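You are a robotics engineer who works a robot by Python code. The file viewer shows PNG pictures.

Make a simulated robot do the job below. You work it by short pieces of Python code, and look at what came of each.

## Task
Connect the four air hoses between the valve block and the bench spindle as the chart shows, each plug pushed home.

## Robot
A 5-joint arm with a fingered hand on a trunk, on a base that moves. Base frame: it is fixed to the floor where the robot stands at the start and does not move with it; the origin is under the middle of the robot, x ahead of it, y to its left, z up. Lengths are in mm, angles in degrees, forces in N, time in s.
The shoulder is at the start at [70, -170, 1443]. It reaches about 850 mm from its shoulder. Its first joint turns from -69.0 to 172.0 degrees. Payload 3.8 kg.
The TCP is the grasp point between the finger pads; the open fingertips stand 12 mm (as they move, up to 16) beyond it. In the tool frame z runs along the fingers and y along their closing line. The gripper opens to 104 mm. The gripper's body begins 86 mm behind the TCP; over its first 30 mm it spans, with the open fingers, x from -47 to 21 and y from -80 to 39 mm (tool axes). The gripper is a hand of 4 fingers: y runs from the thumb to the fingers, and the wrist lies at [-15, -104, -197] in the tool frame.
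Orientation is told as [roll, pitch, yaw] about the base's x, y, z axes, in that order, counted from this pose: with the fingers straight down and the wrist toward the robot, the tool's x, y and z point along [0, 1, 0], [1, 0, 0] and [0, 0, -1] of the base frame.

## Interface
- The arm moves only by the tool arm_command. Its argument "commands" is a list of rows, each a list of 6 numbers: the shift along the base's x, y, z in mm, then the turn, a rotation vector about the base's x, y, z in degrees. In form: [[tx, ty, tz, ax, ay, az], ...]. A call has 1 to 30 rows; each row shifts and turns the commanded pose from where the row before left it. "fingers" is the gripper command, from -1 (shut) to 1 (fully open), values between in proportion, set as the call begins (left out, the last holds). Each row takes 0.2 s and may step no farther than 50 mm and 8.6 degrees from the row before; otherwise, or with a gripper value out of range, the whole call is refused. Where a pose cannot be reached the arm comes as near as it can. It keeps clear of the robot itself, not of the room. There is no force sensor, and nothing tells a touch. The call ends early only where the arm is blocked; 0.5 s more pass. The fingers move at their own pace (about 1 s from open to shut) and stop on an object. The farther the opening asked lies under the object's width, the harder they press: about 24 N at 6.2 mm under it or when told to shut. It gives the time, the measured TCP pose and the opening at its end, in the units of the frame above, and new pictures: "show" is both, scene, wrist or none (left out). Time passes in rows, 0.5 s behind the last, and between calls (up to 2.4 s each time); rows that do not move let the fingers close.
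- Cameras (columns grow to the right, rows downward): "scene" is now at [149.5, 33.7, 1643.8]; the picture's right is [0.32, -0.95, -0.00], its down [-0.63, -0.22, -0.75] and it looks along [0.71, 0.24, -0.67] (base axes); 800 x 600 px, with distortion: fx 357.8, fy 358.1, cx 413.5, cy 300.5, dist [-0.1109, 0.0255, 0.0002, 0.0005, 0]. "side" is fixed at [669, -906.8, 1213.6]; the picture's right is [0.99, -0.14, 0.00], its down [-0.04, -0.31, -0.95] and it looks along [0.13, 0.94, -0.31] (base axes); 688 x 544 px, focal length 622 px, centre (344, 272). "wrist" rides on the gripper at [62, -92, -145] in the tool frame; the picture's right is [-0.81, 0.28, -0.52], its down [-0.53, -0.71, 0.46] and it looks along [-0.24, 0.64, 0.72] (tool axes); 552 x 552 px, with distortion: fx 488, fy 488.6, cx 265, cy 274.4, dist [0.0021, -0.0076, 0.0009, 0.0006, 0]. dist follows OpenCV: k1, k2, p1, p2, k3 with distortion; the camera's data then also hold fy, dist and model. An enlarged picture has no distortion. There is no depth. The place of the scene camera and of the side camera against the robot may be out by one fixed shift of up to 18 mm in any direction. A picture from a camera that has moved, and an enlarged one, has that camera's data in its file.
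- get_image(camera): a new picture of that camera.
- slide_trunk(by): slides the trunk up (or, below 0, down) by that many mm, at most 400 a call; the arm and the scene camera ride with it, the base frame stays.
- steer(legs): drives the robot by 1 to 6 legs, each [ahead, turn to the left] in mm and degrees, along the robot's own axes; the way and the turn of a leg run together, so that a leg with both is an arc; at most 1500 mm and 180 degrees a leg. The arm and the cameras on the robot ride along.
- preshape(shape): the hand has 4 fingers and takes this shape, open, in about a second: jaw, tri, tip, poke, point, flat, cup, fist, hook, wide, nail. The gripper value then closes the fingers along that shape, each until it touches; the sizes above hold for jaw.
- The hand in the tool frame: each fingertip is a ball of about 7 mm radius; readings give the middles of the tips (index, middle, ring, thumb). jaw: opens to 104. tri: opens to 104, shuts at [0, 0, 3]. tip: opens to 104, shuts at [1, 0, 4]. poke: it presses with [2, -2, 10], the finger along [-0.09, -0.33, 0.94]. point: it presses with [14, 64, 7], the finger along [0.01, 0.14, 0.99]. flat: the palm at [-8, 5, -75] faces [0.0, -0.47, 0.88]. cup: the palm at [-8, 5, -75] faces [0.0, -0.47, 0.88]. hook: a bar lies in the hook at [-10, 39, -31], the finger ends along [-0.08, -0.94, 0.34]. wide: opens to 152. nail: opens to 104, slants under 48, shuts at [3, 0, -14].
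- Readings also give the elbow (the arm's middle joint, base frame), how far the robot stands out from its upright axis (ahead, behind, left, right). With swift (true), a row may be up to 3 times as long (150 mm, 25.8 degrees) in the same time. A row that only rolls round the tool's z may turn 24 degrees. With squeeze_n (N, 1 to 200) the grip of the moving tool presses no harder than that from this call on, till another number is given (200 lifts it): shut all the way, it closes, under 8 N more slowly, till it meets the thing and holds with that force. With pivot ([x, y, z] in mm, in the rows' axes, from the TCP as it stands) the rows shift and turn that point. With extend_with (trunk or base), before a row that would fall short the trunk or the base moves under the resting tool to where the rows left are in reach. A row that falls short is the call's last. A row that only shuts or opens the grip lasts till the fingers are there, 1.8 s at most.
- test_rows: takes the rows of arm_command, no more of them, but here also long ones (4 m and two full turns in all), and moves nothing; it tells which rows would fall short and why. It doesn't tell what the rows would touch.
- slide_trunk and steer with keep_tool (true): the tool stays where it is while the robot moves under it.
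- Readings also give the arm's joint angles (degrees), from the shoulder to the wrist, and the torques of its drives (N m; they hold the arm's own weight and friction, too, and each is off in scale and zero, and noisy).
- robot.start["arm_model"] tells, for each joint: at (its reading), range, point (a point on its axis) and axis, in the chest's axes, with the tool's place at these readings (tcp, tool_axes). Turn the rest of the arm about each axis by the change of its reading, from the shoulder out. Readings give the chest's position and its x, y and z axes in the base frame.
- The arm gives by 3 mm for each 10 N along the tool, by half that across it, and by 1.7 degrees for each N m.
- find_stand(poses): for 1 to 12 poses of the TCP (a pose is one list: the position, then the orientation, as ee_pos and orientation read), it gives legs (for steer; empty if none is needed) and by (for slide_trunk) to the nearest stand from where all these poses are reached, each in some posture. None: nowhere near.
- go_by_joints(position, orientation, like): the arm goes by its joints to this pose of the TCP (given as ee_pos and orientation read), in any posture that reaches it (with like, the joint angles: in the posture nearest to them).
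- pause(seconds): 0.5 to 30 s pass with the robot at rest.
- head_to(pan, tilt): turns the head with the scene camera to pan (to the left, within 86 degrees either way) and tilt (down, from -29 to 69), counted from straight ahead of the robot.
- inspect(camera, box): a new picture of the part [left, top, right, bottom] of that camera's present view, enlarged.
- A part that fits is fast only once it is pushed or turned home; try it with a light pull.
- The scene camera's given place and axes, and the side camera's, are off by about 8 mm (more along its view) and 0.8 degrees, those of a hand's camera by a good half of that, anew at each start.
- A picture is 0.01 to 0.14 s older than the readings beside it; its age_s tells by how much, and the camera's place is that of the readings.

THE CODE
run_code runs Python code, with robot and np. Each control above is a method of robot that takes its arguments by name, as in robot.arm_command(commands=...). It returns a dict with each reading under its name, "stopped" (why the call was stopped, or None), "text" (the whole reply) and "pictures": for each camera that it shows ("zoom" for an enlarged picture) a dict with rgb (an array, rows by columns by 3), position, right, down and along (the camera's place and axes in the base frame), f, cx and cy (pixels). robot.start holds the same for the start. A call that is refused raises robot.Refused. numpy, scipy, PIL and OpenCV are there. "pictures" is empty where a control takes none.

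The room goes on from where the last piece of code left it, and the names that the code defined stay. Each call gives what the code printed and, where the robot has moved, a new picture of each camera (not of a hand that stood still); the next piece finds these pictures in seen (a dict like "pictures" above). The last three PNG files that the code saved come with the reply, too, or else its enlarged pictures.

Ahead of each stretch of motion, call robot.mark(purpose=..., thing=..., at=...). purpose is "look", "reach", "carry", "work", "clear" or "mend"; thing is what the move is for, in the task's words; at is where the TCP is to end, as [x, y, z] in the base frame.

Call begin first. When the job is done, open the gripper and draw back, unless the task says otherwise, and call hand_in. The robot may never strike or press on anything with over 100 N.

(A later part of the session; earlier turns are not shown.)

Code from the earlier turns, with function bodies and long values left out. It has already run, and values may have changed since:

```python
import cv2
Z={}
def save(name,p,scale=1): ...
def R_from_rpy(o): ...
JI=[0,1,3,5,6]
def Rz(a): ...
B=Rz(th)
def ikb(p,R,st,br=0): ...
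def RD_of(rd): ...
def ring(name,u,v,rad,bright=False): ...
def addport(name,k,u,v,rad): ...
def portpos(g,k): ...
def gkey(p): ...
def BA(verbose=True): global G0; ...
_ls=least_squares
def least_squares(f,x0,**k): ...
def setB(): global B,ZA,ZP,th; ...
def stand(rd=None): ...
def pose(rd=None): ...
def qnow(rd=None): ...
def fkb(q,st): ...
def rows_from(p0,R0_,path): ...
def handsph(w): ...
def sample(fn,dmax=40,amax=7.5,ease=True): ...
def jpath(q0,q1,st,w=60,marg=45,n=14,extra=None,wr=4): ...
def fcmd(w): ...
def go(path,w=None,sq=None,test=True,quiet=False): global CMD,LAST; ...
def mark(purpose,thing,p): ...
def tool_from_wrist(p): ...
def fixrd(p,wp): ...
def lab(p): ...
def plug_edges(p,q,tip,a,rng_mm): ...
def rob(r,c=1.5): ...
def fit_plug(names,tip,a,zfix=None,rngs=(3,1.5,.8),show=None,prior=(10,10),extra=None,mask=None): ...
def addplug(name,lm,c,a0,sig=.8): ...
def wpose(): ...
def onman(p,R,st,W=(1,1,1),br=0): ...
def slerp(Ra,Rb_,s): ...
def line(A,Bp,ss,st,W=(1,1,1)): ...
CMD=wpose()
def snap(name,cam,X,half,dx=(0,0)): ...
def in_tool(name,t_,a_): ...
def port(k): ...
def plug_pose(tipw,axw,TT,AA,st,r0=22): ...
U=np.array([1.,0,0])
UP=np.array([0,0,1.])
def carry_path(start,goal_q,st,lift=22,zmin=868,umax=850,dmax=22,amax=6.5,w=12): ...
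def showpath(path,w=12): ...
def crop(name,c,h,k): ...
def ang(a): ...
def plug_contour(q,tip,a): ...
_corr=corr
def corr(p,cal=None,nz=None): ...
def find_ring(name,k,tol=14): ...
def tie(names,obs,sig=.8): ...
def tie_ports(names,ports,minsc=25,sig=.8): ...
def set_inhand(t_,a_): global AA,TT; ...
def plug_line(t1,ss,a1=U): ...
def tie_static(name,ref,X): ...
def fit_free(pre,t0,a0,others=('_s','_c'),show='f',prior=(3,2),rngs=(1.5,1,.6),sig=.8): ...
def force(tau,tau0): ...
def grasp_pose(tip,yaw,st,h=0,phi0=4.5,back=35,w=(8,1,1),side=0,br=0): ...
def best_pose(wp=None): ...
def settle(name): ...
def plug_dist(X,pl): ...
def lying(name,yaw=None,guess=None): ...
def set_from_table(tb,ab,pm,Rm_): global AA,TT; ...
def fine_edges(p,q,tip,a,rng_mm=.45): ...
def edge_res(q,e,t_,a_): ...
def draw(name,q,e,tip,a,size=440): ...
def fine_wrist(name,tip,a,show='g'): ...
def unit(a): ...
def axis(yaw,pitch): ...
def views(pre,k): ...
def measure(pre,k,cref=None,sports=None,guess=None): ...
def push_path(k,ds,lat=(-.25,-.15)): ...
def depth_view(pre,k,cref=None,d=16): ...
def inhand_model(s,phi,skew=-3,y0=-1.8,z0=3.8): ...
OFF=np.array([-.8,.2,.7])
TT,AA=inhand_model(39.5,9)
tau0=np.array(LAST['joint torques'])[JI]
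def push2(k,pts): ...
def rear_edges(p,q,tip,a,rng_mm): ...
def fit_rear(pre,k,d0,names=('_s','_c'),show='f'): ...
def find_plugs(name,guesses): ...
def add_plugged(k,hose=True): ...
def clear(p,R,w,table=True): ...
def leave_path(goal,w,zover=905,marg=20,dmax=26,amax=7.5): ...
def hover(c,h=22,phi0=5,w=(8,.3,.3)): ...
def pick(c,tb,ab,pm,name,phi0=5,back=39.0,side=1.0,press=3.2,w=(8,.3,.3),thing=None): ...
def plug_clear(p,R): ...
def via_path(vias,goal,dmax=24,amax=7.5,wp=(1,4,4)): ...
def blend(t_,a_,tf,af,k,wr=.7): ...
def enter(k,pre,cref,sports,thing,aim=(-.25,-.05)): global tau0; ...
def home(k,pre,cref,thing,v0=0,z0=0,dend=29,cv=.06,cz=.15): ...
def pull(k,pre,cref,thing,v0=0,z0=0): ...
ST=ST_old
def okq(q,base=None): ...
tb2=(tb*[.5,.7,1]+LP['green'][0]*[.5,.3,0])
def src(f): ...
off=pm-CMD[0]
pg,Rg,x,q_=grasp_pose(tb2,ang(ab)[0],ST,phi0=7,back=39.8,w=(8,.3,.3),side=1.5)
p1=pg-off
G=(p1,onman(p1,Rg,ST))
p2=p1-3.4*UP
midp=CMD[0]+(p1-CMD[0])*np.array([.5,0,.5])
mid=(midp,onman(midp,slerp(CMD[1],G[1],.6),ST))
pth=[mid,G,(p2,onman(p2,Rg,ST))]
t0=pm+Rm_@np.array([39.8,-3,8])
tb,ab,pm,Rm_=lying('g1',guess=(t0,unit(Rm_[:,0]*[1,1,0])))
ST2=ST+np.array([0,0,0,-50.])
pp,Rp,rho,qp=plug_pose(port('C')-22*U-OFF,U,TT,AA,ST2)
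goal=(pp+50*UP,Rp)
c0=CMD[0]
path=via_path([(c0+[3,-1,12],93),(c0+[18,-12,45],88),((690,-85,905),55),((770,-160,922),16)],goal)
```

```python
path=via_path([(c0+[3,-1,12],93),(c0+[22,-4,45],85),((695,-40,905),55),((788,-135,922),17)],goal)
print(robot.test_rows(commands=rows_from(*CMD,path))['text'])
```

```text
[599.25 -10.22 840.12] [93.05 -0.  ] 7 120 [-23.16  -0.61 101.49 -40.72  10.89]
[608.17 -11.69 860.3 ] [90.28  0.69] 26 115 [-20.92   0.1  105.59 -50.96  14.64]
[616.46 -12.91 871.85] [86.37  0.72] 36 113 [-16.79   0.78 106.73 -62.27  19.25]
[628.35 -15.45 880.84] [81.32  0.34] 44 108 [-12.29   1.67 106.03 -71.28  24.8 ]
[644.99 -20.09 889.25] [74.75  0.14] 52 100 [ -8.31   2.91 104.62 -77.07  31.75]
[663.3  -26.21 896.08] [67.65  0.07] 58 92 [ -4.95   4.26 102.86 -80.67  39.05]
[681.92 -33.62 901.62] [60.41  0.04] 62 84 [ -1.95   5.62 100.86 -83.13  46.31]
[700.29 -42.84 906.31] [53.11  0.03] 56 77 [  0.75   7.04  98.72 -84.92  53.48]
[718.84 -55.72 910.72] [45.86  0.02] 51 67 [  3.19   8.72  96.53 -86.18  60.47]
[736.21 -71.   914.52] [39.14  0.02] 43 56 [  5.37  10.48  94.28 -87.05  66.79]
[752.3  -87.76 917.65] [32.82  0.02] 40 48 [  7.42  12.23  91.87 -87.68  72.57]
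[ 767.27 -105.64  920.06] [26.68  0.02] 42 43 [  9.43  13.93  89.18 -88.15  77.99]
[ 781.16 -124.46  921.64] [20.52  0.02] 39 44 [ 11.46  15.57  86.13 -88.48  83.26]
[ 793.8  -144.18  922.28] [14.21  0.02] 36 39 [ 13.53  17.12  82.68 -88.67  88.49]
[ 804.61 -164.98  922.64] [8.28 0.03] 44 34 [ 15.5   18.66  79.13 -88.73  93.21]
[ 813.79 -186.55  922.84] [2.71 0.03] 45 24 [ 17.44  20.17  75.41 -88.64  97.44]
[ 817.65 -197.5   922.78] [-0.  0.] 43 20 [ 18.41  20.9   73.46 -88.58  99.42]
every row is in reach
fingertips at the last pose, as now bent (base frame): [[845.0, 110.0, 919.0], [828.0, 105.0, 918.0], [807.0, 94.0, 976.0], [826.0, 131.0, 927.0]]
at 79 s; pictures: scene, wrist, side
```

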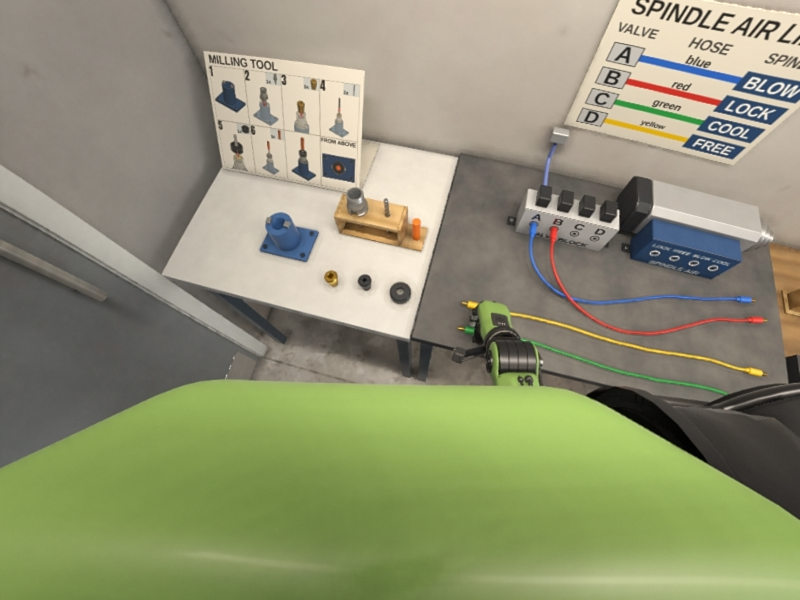

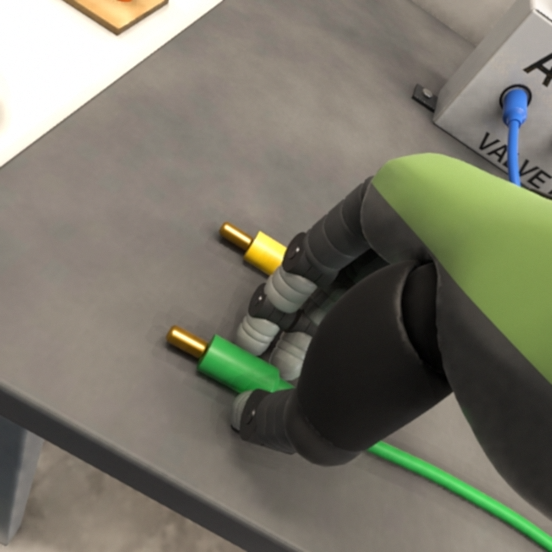

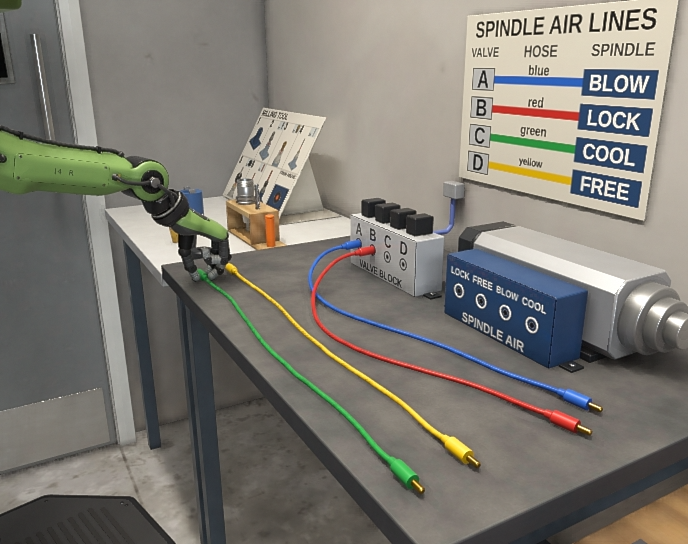

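```python
print([round(clear(pp+h*UP,Rp,12)) for h in (50,35,20,10,0)])
mark('carry','green hose plug to port C',pp)
r=go(path)
if r['width']>9 and not r['stopped']:
    r=robot.slide_trunk(by=-50);LAST=r;print(r['text'])
    ST=ST2.copy();CMD=(pp,Rp)
    print('stand',stand(),'pose',pose()[0],'best',best_pose()[0]-CMD[0])
    views('c1','C')
    t_,a_,tf,af=measure('c1','C',sports='D')
```

```text
[43, 42, 34, 30, 28]
t 83.4 pos [ 816.83 -199.18  923.9 ] err [-0.82 -1.68  1.12] rot err [-0.    0.12 -0.35] w 10.1
  tips [[8.6, 8.7, 3.4], [-8.0, 8.2, 3.2], [-25.3, -3.7, -66.2], [0.1, -13.5, 2.6]] q [ 18.5  21.1  73.9 -89.2  99.6] tau [11.37  5.77  5.6   0.01 -0.07] st [ 230.55   46.98   13.69 1443.  ]
time_s: 84.6
ee_pos: [833.6, 114.2, 875.9]
orientation: [7.6, 17.9, -67.0]
width: 10.1
shape: tri
fingertips: [[8.5, 9.3, 3.5], [-8.0, 8.2, 3.2], [-25.3, -3.7, -66.2], [0.1, -13.5, 2.6]]
joint angles: [18.5, 21.0, 0.0, 74.0, 0.0, -89.3, 99.5]
joint torques: [11.6, 5.84, -0.26, 5.36, 0.1, 0.19, -0.03]
elbow: [527.0, 6.5, 1102.0]
trunk travel left (down, up): [-845.0, 95.0]
robot x, y, heading: [196.7, 129.0, 35.3]
stands out: [580.0, 272.0, 309.0, 441.0]
chest position: [197.4, 127.8, 1393.7]
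chest axes: [[0.8173, 0.5763, 0.0], [-0.5763, 0.8173, 0.0001], [0.0, -0.0001, 1.0]]
head pan, tilt: [0.1, 68.7]
stand [ 230.5    46.57   13.69 1393.7 ] pose [ 817.46 -199.22  875.9 ] best [-0.26 -1.47  2.18]
   c1_c C 111 [ 0.21 -2.39]
  tie [-0.7  -0.19 -0.48] [0.  0.3]
   c1_s D 122 [0.43 2.3 ]
  tie [0.   0.23 0.6 ] [-0.  -0.2]
  n [52, 18, 21] wrist shift [-0.21  0.49  0.89] sd [0.11 0.1  0.16 0.11 0.22]
three views [-20.46   0.52   3.26] [3.49 3.  ]
  fine n 100 med 0.019 sd [0.01 0.07 0.27 0.06 0.11]
rim fit     [-20.32   0.66   3.5 ] [3.74 3.04]
in hand [40.3  -3.83  8.57] [ 0.99 -0.05  0.09] at x=0 [ 0.   -1.91  4.78]
at 85 s; pictures: scene, wrist, side, f.png, g.png
```

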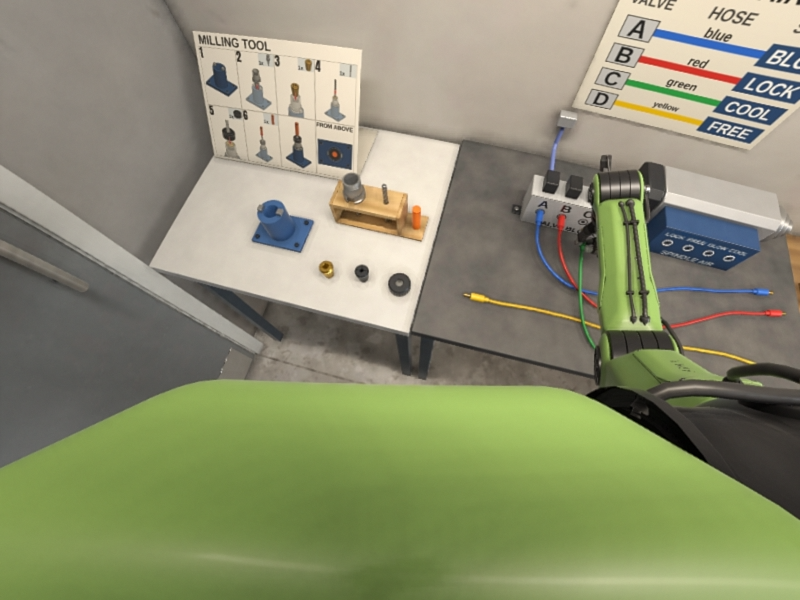

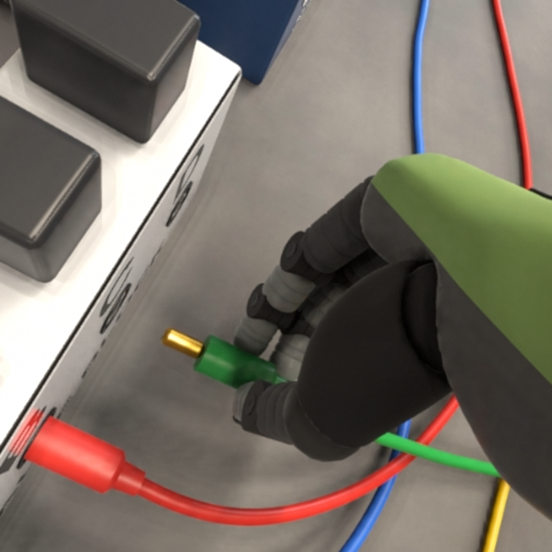

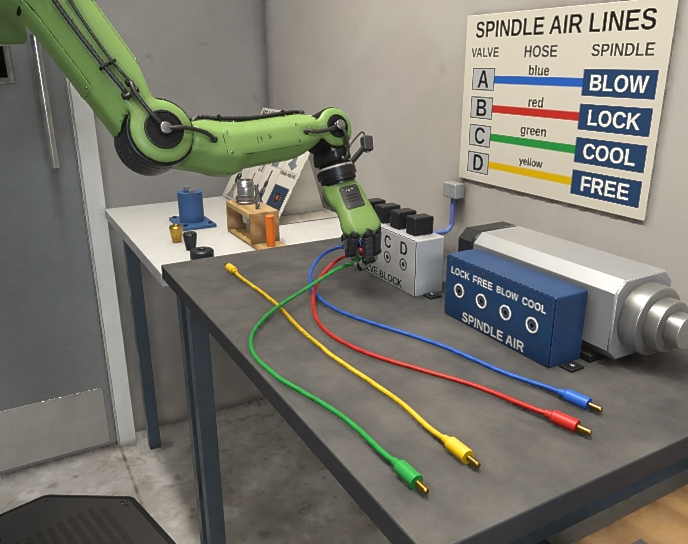

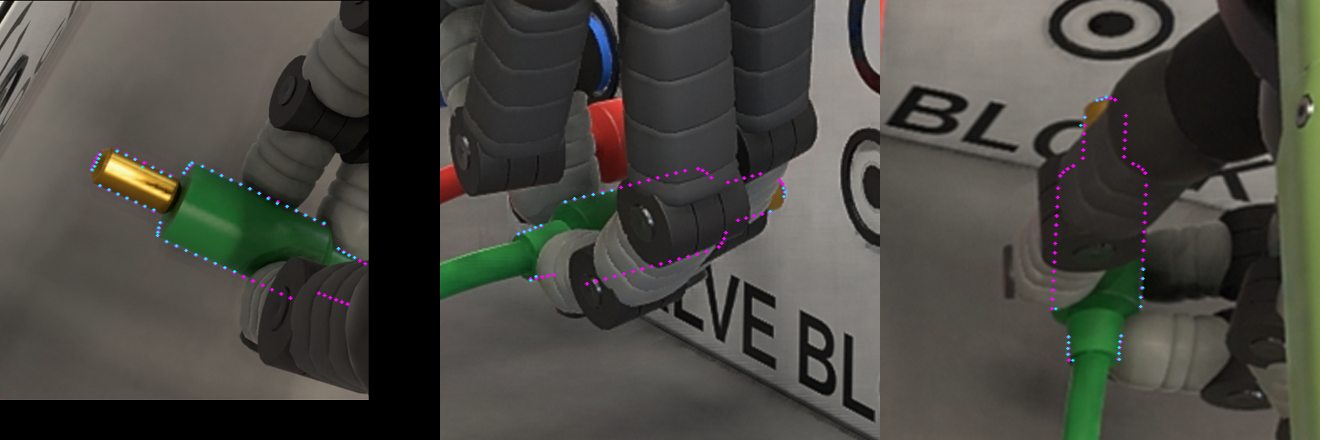

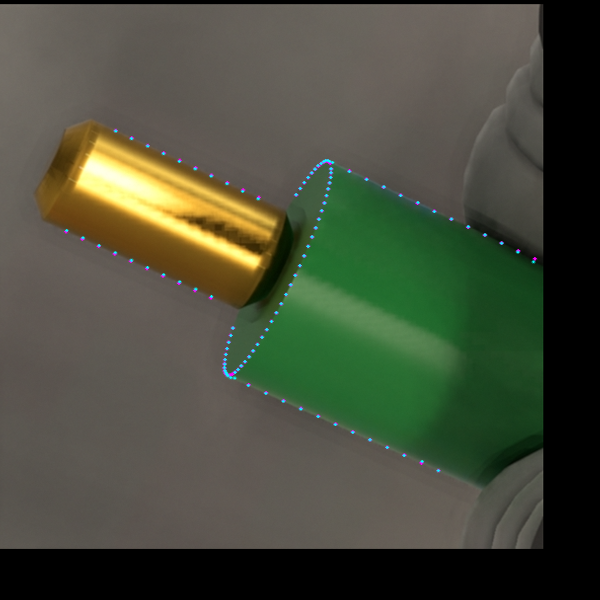

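```python
set_inhand(*blend(t_,a_,tf,af,'C'))
pth=plug_line(port('C')+[-2.2,0,0],[.25,.6,.85,1])
mark('carry','green hose plug to port C',pth[-1][0])
go(pth)
views('c2','C')
t_,a_,tf,af=measure('c2','C',cref='c1_c',sports='D')
tu,au=blend(t_,a_,tf,af,'C')
```

```text
used [-20.47   0.64   3.28] [3.67 3.03]
in hand [40.24 -3.84  5.35] [ 0.99 -0.05  0.09]
rho 19.4 q [ 25.15  20.06  63.61 -88.97 100.06]
t 85.8 pos [ 836.28 -197.28  873.8 ] err [ 0.61 -1.71  2.21] rot err [-0.1  -0.12 -0.47] w 10.1
  tips [[8.5, 9.3, 3.5], [-8.0, 8.2, 3.2], [-25.3, -3.7, -66.2], [0.1, -13.5, 2.6]] q [ 25.   20.2  64.4 -89.6 100.5] tau [12.73  6.    5.89 -0.02  0.  ] st [ 230.72   46.59   13.69 1393.7 ]
  static c2_c 47 of 51 [-0.66 -0.33 -0.28]
   c2_s D 104 [0.43 1.94]
  tie [-0.01  0.21  0.5 ] [-0.  -0.1]
  n [52, 17, 16] wrist shift [0.29 0.39 0.76] sd [0.11 0.15 0.2  0.16 0.26]
three views [-2.79 -0.88 -0.17] [-0.35 -0.11]
  fine n 57 med 0.042 sd [0.07 0.09 0.53 0.19 1.03]
rim fit     [-2.59 -1.04 -1.56] [-0.67 -3.37]
in hand [38.81 -3.95  8.26] [ 0.99 -0.05  0.1 ] at x=0 [ 0.   -2.11  4.41]
used [-2.79 -0.88 -0.17] [-0.35 -0.11]
at 86 s; pictures: scene, wrist, side, f.png, g.png
```

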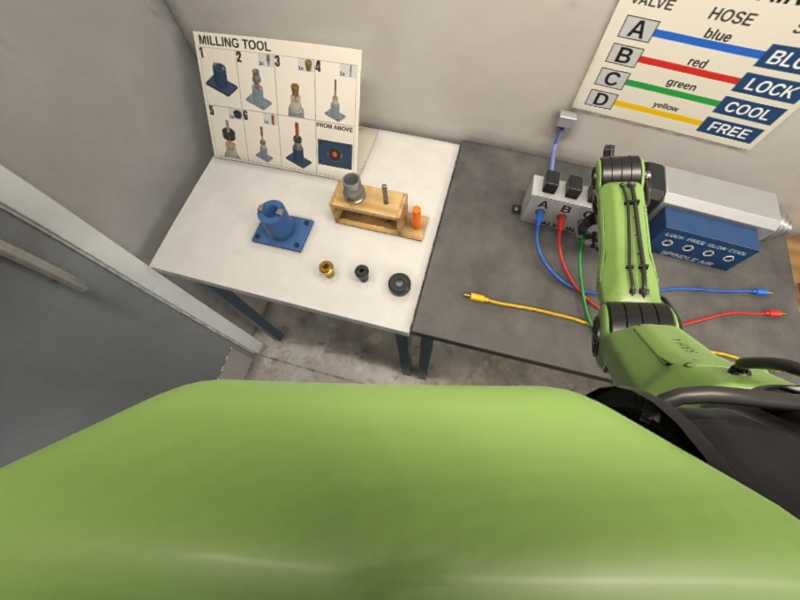

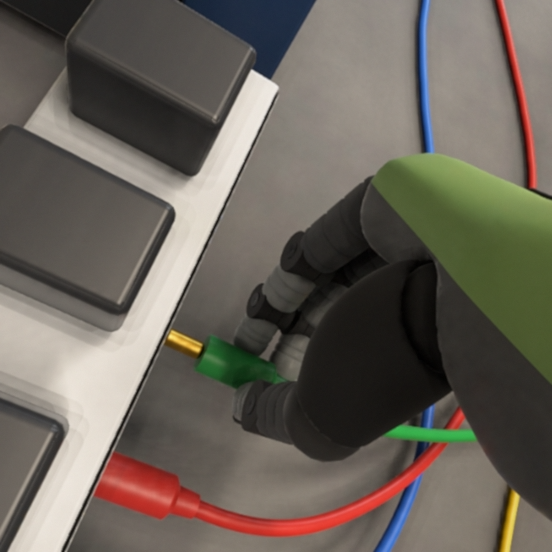

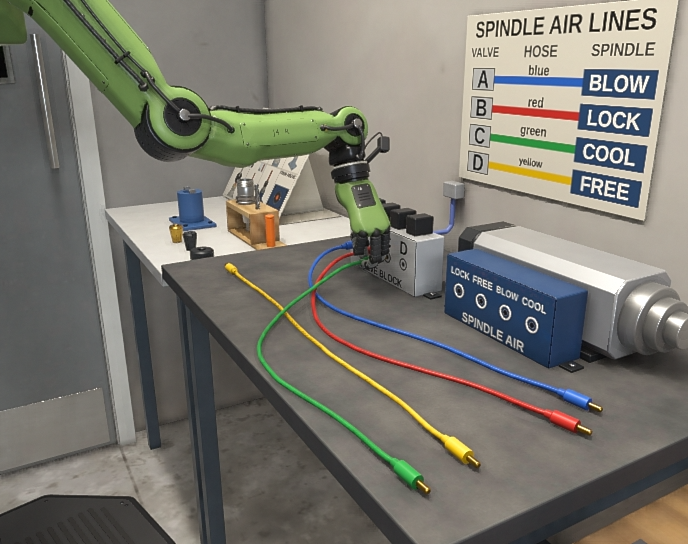

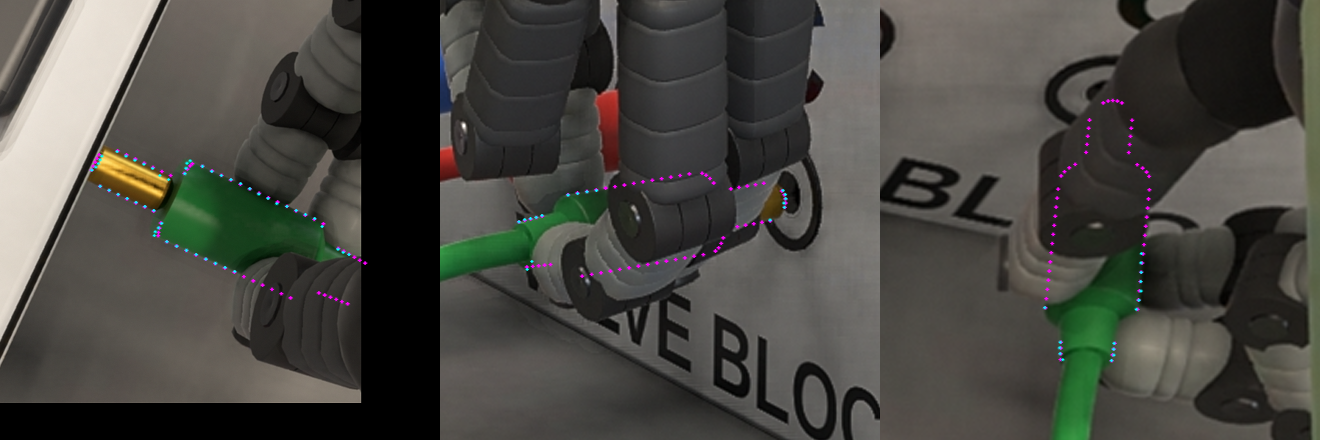

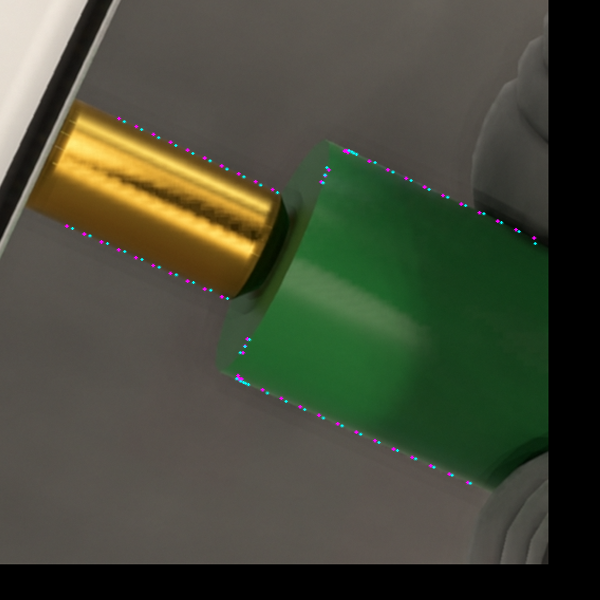

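```python
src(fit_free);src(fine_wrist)
t_,a_,tf,af=measure('c2','C',cref='c1_c',sports='D',guess=(B@(port('C')+[-1.4,-.9,-.2]),B@axis(-.35,0)))
```

```text
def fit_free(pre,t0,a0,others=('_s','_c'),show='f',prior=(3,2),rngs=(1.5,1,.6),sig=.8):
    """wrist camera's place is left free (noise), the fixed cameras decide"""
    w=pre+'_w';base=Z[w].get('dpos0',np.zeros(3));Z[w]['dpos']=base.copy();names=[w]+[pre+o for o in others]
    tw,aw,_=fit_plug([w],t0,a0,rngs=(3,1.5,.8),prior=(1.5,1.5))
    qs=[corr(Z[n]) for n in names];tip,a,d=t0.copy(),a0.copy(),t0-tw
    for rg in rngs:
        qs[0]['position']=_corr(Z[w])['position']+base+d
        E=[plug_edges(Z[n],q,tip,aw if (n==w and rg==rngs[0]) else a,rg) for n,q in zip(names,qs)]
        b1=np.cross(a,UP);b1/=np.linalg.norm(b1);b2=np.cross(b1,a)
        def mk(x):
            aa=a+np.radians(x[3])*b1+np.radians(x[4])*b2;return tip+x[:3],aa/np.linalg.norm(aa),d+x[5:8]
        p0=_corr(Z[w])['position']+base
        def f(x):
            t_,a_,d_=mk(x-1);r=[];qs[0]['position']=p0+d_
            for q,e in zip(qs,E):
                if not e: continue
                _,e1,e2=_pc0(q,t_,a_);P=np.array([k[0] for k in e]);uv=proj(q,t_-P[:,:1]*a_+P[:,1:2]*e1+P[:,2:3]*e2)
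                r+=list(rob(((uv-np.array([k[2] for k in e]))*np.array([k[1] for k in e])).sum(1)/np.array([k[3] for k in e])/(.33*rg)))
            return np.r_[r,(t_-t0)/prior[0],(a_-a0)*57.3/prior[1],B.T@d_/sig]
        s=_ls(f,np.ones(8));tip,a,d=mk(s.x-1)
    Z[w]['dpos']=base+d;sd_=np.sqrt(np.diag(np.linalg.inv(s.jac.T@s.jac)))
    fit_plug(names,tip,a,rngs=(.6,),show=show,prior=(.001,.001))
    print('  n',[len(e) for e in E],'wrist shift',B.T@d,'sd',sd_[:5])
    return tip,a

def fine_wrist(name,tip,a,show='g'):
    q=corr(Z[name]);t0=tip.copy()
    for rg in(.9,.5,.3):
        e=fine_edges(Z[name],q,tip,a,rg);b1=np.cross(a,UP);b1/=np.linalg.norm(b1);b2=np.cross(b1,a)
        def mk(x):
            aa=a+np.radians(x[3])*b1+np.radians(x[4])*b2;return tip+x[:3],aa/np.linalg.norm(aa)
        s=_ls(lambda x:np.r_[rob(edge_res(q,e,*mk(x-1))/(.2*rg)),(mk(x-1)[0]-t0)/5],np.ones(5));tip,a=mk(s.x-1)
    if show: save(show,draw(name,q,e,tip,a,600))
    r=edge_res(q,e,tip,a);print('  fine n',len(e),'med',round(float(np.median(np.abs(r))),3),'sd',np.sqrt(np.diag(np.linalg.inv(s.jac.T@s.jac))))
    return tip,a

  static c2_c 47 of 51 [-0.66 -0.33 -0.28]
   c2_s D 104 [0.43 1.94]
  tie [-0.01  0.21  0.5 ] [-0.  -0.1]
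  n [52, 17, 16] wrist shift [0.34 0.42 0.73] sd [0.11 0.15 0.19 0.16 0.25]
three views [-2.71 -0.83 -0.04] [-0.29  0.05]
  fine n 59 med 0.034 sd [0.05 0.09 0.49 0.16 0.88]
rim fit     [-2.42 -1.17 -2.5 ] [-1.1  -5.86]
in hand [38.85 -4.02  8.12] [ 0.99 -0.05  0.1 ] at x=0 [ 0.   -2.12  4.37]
at 86 s; pictures: f.png, g.png
```

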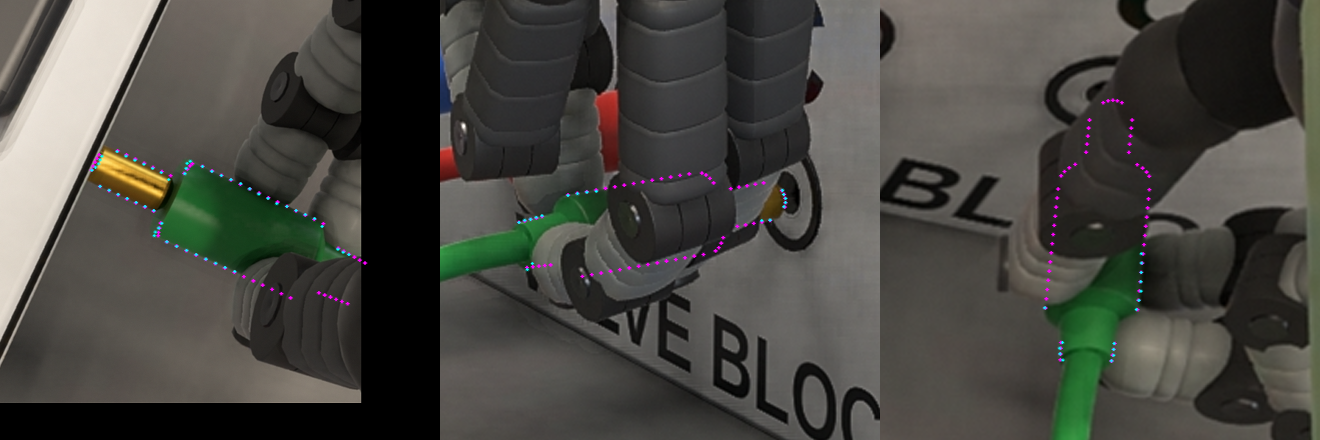

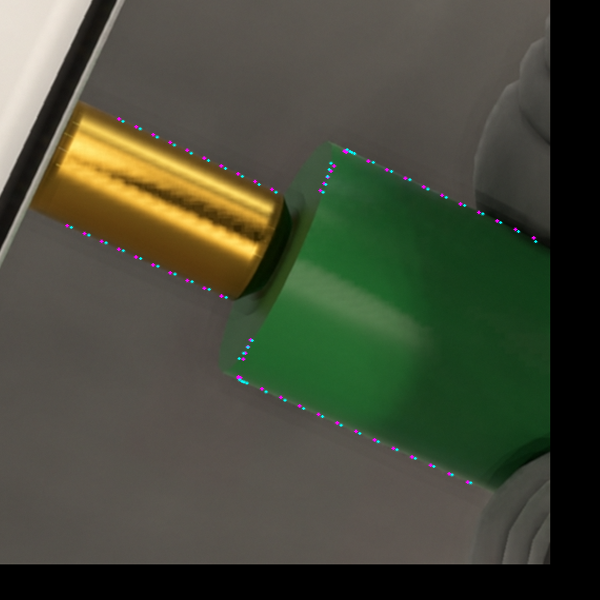

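```python
def camfr(name):
    q=corr(Z[name]);return q['position'],np.array([q['right'],q['down'],q['along']]).T
def wrist_rigid(name):
    """tool pose that belongs to this picture (base frame)"""
    rd=Z[name]['rd'];return rd
print(Z['c1_w6'].keys(),Z['c1_w6']['rd'].keys())
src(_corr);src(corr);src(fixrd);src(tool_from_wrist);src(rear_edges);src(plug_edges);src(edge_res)
a=Z['c1_wrist']['rgb'][300:420,150:330];b=Z['c2_wrist']['rgb'][300:420,150:330]
save('d',cv2.resize(np.vstack([a,b,(a//2+b//2)]),None,fx=3,fy=3,interpolation=cv2.INTER_CUBIC))
```

```text
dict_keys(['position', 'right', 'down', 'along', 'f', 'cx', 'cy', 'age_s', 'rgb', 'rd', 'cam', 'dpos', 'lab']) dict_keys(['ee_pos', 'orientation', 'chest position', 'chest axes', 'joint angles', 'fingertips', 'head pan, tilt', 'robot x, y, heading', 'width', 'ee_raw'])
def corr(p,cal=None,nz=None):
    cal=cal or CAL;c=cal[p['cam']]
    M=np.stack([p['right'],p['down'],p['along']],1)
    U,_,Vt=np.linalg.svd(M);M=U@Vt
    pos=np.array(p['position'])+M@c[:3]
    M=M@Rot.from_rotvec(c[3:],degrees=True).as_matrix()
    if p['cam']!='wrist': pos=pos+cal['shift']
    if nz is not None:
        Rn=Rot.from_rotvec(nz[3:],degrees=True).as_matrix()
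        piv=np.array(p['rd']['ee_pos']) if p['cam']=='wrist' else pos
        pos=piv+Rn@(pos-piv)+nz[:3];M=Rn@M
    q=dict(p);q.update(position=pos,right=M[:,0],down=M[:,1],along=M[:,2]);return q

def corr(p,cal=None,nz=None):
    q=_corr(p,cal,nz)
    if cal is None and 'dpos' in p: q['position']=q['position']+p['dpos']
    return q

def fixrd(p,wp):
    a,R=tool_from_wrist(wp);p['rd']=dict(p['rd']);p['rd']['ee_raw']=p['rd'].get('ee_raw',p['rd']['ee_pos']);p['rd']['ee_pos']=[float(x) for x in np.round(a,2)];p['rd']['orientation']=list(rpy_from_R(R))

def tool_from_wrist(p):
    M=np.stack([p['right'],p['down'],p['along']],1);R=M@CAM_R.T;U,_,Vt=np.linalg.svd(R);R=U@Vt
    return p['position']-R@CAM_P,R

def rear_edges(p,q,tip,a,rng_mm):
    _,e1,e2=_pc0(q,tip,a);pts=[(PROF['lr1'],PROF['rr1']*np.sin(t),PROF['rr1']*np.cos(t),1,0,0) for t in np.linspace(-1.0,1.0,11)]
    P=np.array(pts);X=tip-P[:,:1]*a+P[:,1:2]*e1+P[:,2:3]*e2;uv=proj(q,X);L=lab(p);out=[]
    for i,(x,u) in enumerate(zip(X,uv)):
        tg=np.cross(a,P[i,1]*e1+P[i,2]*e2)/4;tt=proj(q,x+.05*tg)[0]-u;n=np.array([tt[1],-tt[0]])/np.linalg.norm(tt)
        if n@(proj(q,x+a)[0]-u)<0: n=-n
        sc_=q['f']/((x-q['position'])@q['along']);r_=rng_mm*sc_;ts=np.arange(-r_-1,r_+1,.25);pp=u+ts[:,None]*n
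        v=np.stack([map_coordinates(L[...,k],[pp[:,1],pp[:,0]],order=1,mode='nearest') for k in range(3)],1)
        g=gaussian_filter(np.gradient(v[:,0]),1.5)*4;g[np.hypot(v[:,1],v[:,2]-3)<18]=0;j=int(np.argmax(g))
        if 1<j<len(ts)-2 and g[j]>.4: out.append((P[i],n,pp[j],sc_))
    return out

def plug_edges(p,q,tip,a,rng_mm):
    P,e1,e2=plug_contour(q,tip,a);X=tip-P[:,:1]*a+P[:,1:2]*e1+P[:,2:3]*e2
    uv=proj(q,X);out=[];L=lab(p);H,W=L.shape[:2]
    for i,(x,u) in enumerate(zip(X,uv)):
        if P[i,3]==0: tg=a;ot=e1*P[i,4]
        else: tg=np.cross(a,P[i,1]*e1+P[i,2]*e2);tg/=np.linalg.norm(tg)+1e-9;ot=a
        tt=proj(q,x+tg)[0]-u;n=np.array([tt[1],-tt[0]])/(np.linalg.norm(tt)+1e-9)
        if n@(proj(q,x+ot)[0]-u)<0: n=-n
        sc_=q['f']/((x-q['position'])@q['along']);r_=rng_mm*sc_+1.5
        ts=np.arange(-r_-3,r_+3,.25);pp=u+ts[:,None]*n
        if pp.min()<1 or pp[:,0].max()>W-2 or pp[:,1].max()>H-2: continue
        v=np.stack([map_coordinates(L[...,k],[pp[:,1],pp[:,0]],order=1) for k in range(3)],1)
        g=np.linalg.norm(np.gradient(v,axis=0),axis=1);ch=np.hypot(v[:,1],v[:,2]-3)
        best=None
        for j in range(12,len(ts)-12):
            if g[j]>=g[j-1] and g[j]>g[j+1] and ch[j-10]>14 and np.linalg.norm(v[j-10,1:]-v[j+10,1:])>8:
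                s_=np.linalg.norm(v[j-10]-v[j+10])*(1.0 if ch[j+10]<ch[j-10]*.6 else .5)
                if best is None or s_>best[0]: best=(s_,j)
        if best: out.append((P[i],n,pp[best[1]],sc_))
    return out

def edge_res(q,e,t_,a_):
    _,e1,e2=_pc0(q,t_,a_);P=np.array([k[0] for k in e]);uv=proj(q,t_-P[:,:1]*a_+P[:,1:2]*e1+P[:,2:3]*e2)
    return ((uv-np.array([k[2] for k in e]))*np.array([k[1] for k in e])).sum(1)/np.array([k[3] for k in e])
at 86 s; pictures: d.png
```

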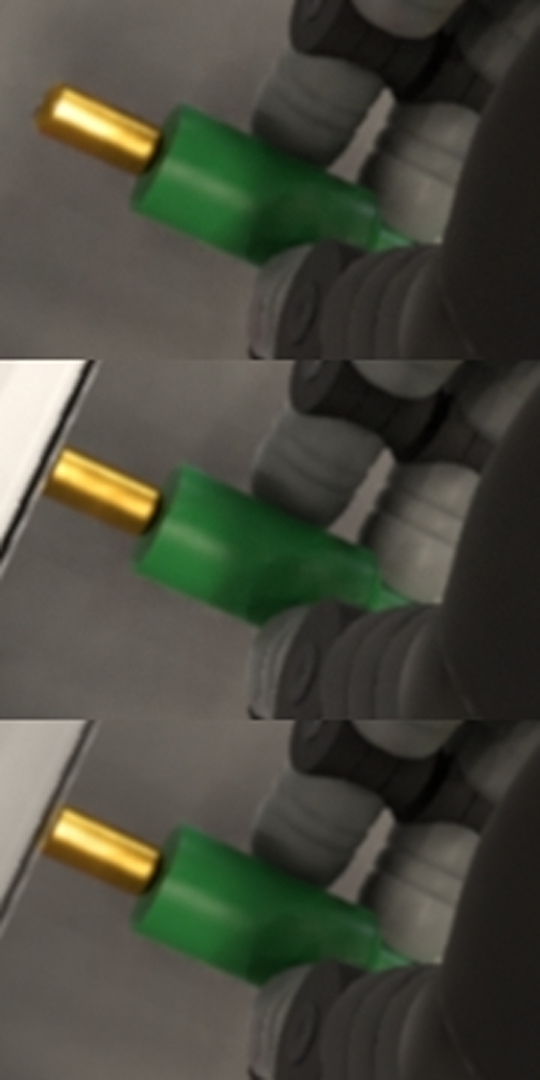

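```python
def toolof(name):
    z=Z[name];R=R_from_rpy(z['rd']['orientation']) if 'R_from_rpy' in globals() else None
    return np.array(z['rd']['ee_pos'])+z.get('dpos',0),R
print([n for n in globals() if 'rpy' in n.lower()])
def seat(pre,t_,a_):
    p,R=tool_from_wrist(Z[pre+'_wrist']);p=np.array(Z[pre+'_w']['rd']['ee_pos'])+Z[pre+'_w']['dpos']
    return R.T@(t_-p),R.T@a_
def fit_rigid(pre,k,tt,aa,shift=(0,.45,.8),sig=.7,show='f',cams=('_s','_c')):
    p,R=tool_from_wrist(Z[pre+'_wrist']);p=np.array(Z[pre+'_w']['rd']['ee_pos'])+Z[pre+'_w']['dpos0']+B@np.array(shift)
    t0=p+R@tt;a0=R@aa;b1=unit(np.cross(a0,UP));b2=np.cross(b1,a0);ns=[pre+o for o in cams];qs=[corr(Z[n]) for n in ns]
    print('  by the hand',B.T@t0-port(k),ang(B.T@a0))
    def mk(x):
        a=unit(a0+np.radians(x[3])*b1+np.radians(x[4])*b2);return t0+B@x[:3]+(a-a0)*40,a
    x=np.zeros(5)
    for rg in(1.5,1,.7,.6):
        t1,a1=mk(x);E=[plug_edges(Z[n],q,t1,a1,rg)+rear_edges(Z[n],q,t1,a1,rg) for n,q in zip(ns,qs)]
        s=_ls(lambda y:np.r_[np.concatenate([rob(edge_res(q,e,*mk(y-1))/(.5*rg)) for q,e in zip(qs,E) if e]),(y[:3]-1)/sig,(y[3:]-1)/.4],x+1);x=s.x-1
    t1,a1=mk(x)
    if show: save(show,np.hstack([draw(n,q,e,t1,a1,600) for n,q,e in zip(ns,qs,E) if e]))
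    print('  rigid fit  ',B.T@t1-port(k),ang(B.T@a1),'x',x,'n',[len(e) for e in E],'sd',np.sqrt(np.diag(np.linalg.inv(s.jac.T@s.jac))))
    return t1,a1
t1_=B@(port('C')+[-20.32,.66,3.5]);a1_=B@axis(3.74,3.04)
SEAT=seat('c1',t1_,a1_);print(SEAT)
fit_rigid('c1','C',*SEAT,show=None)
tr,ar=fit_rigid('c2','C',*SEAT)
```

```text
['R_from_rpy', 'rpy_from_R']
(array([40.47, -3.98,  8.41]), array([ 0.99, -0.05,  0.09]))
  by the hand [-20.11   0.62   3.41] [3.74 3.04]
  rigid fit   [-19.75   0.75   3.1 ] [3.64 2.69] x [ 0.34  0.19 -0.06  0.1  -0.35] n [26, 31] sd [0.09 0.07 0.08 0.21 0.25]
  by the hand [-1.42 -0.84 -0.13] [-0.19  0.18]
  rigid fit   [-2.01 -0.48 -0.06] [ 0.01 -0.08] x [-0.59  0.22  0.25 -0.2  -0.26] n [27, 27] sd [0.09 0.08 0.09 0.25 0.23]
at 86 s; pictures: f.png
```

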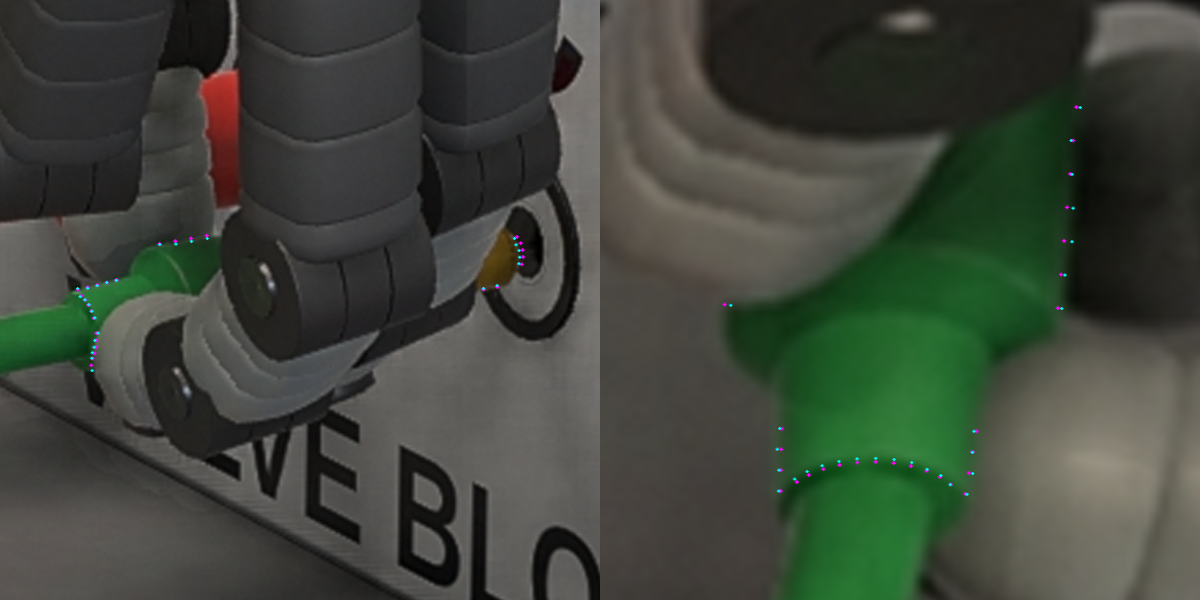

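```python
tu,au=B@(port('C')+[-2.0,-.62,-.08]),B@axis(-.1,0)
def enter2(k,pre,cref,thing,aim=(-.25,-.05),sports=None):
    global tau0
    set_inhand(tu,au);tau0=np.array(LAST['joint torques'])[JI];d0=(B.T@tu-port(k))[0]
    path=push2(k,[(max(d0+.4,-2.2),*aim),(min(max(d0+.9,-1),-.4),*aim),(1.5,*aim),(4.2,*aim)])
    mark('work',thing,path[-1][0]+12*U)
    r=go(path);print('force',force(np.array(LAST['joint torques'])[JI],tau0))
    views(pre,k);tie_static(pre+'_c',cref,port(k))
    if sports: tie_ports([pre+'_s'],sports,minsc=60)
    else: Z[pre+'_s']['dpos']=B@np.array([-.03,.19,.46])
    settle(pre+'_w');Z[pre+'_w']['dpos0']=Z[pre+'_w']['dpos'].copy()
    fit_rigid(pre,k,*SEAT,show='g');return fit_rear(pre,k,3.5)
enter2('C','c3','c1_c','green hose plug into port C',sports='D')
```

```text
in hand [40.48 -3.23  5.24] [ 0.99 -0.05  0.09]
rho 19.7 q [ 26.53  19.96  61.44 -88.04  99.6 ]
t 86.8 pos [ 840.42 -197.41  872.7 ] err [-1.45 -2.13  1.09] rot err [-0.2  -0.23 -0.51] w 10.1
  tips [[8.7, 9.0, 2.8], [-8.0, 8.2, 3.2], [-25.3, -3.7, -66.2], [0.1, -13.5, 2.6]] q [ 26.2  20.1  62.3 -88.7 100.2] tau [13.95  5.42  5.29  0.2  -0.05] st [ 230.54   46.67   13.69 1393.8 ]
force [ 2.76  0.58 -1.73]
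  static c3_c 35 of 38 [-0.59 -0.25 -0.24]
   c3_s D 98 [0.43 1.86]
  tie [-0.02  0.2   0.48] [-0.  -0.1]
  by the hand [ 3.13 -0.41 -0.51] [-0.26  0.2 ]
  rigid fit   [ 2.95 -0.66 -0.54] [-0.68  0.33] x [-0.18  0.04 -0.12  0.42  0.13] n [21, 27] sd [0.1  0.08 0.1  0.3  0.35]
c3 depth, yaw, pitch [3.03 0.03 0.98] n [(20, np.int64(10)), (27, np.int64(11))]
at 87 s; pictures: scene, wrist, side, g.png, f.png
```

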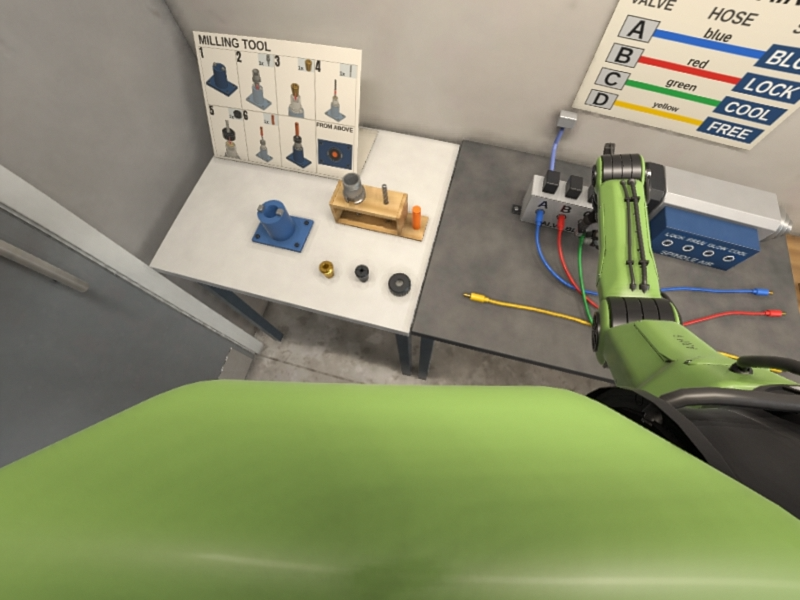

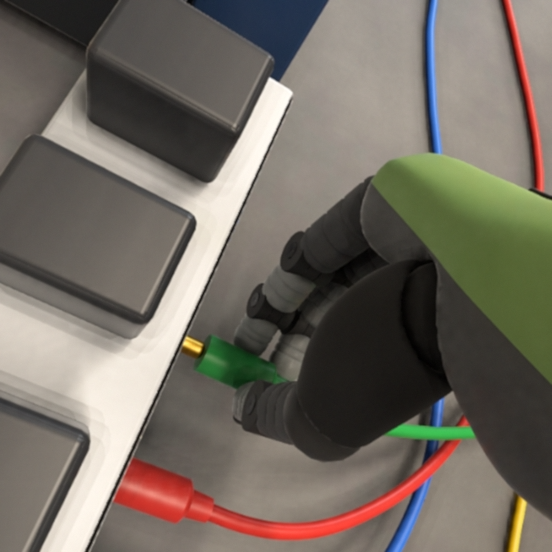

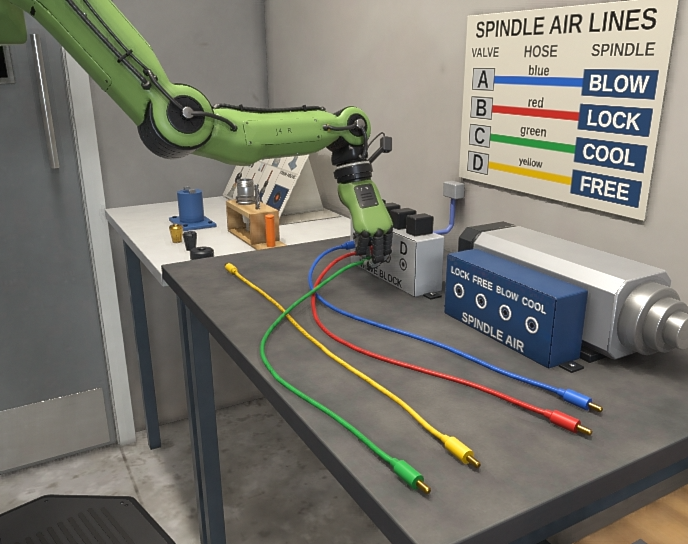

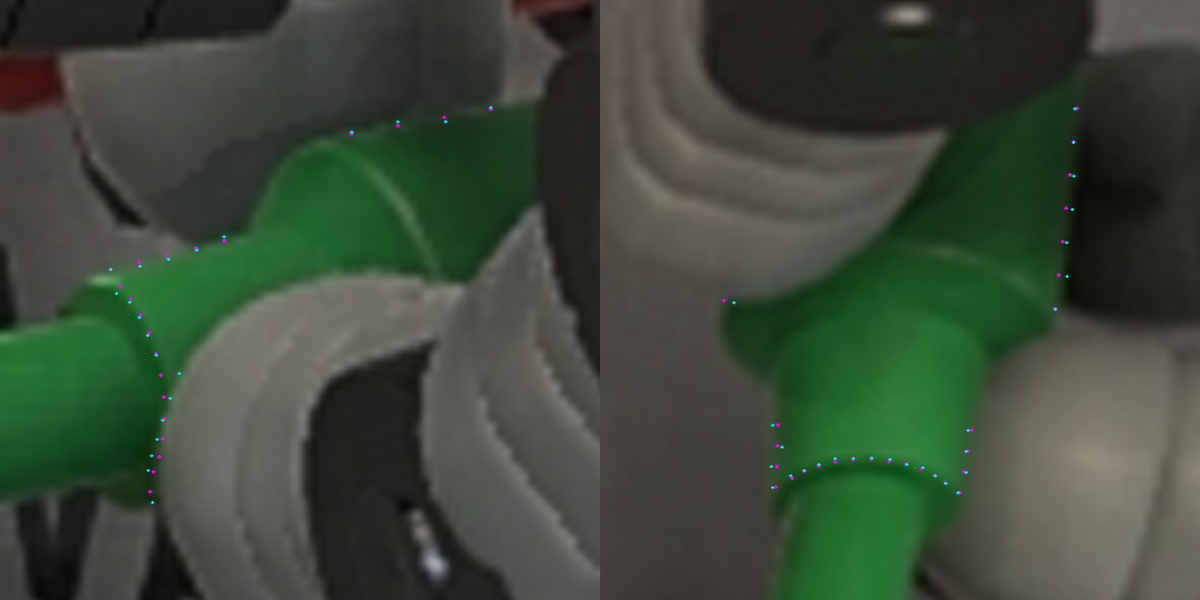

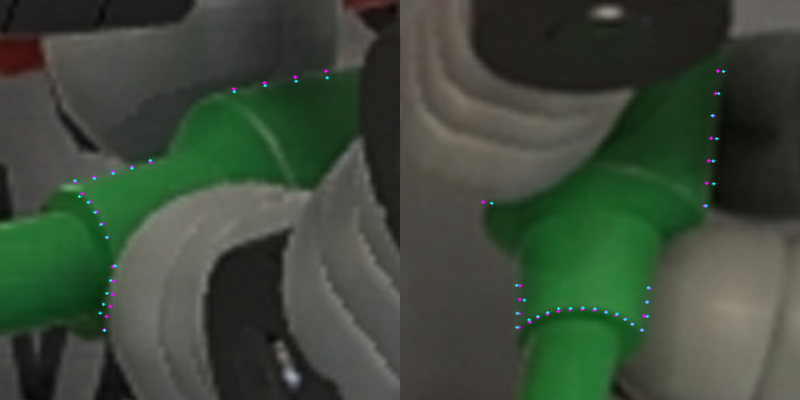

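```python
home('C','c4','c1_c','green hose plug into port C',v0=.1,z0=.25)
```

```text
rho 20.9 q [ 32.49  19.64  52.28 -84.42  98.06]
rho 20.3 q [ 29.3   19.8   56.95 -86.12  98.87]
t 88.7 pos [ 853.56 -198.71  873.7 ] err [-13.12  -4.91  -1.02] rot err [-0.3   1.03 -0.42] w 4.5
  tips [[9.1, 7.6, 2.8], [-5.9, 6.7, 3.7], [-25.3, -3.7, -66.2], [-1.3, -14.0, 2.2]] q [ 31.4  19.9  53.7 -86.2  98.4] tau [25.78  3.64 10.51  5.    0.49] st [ 225.99   46.85   13.66 1393.4 ]
force [24.43  4.66 -1.96]
  static c4_c 34 of 39 [-0.56  0.04 -0.21]
c4 depth, yaw, pitch [16.55  0.72  0.53] n [(24, np.int64(9)), (26, np.int64(11))]
at 89 s; pictures: scene, wrist, side, d.png, f.png
```

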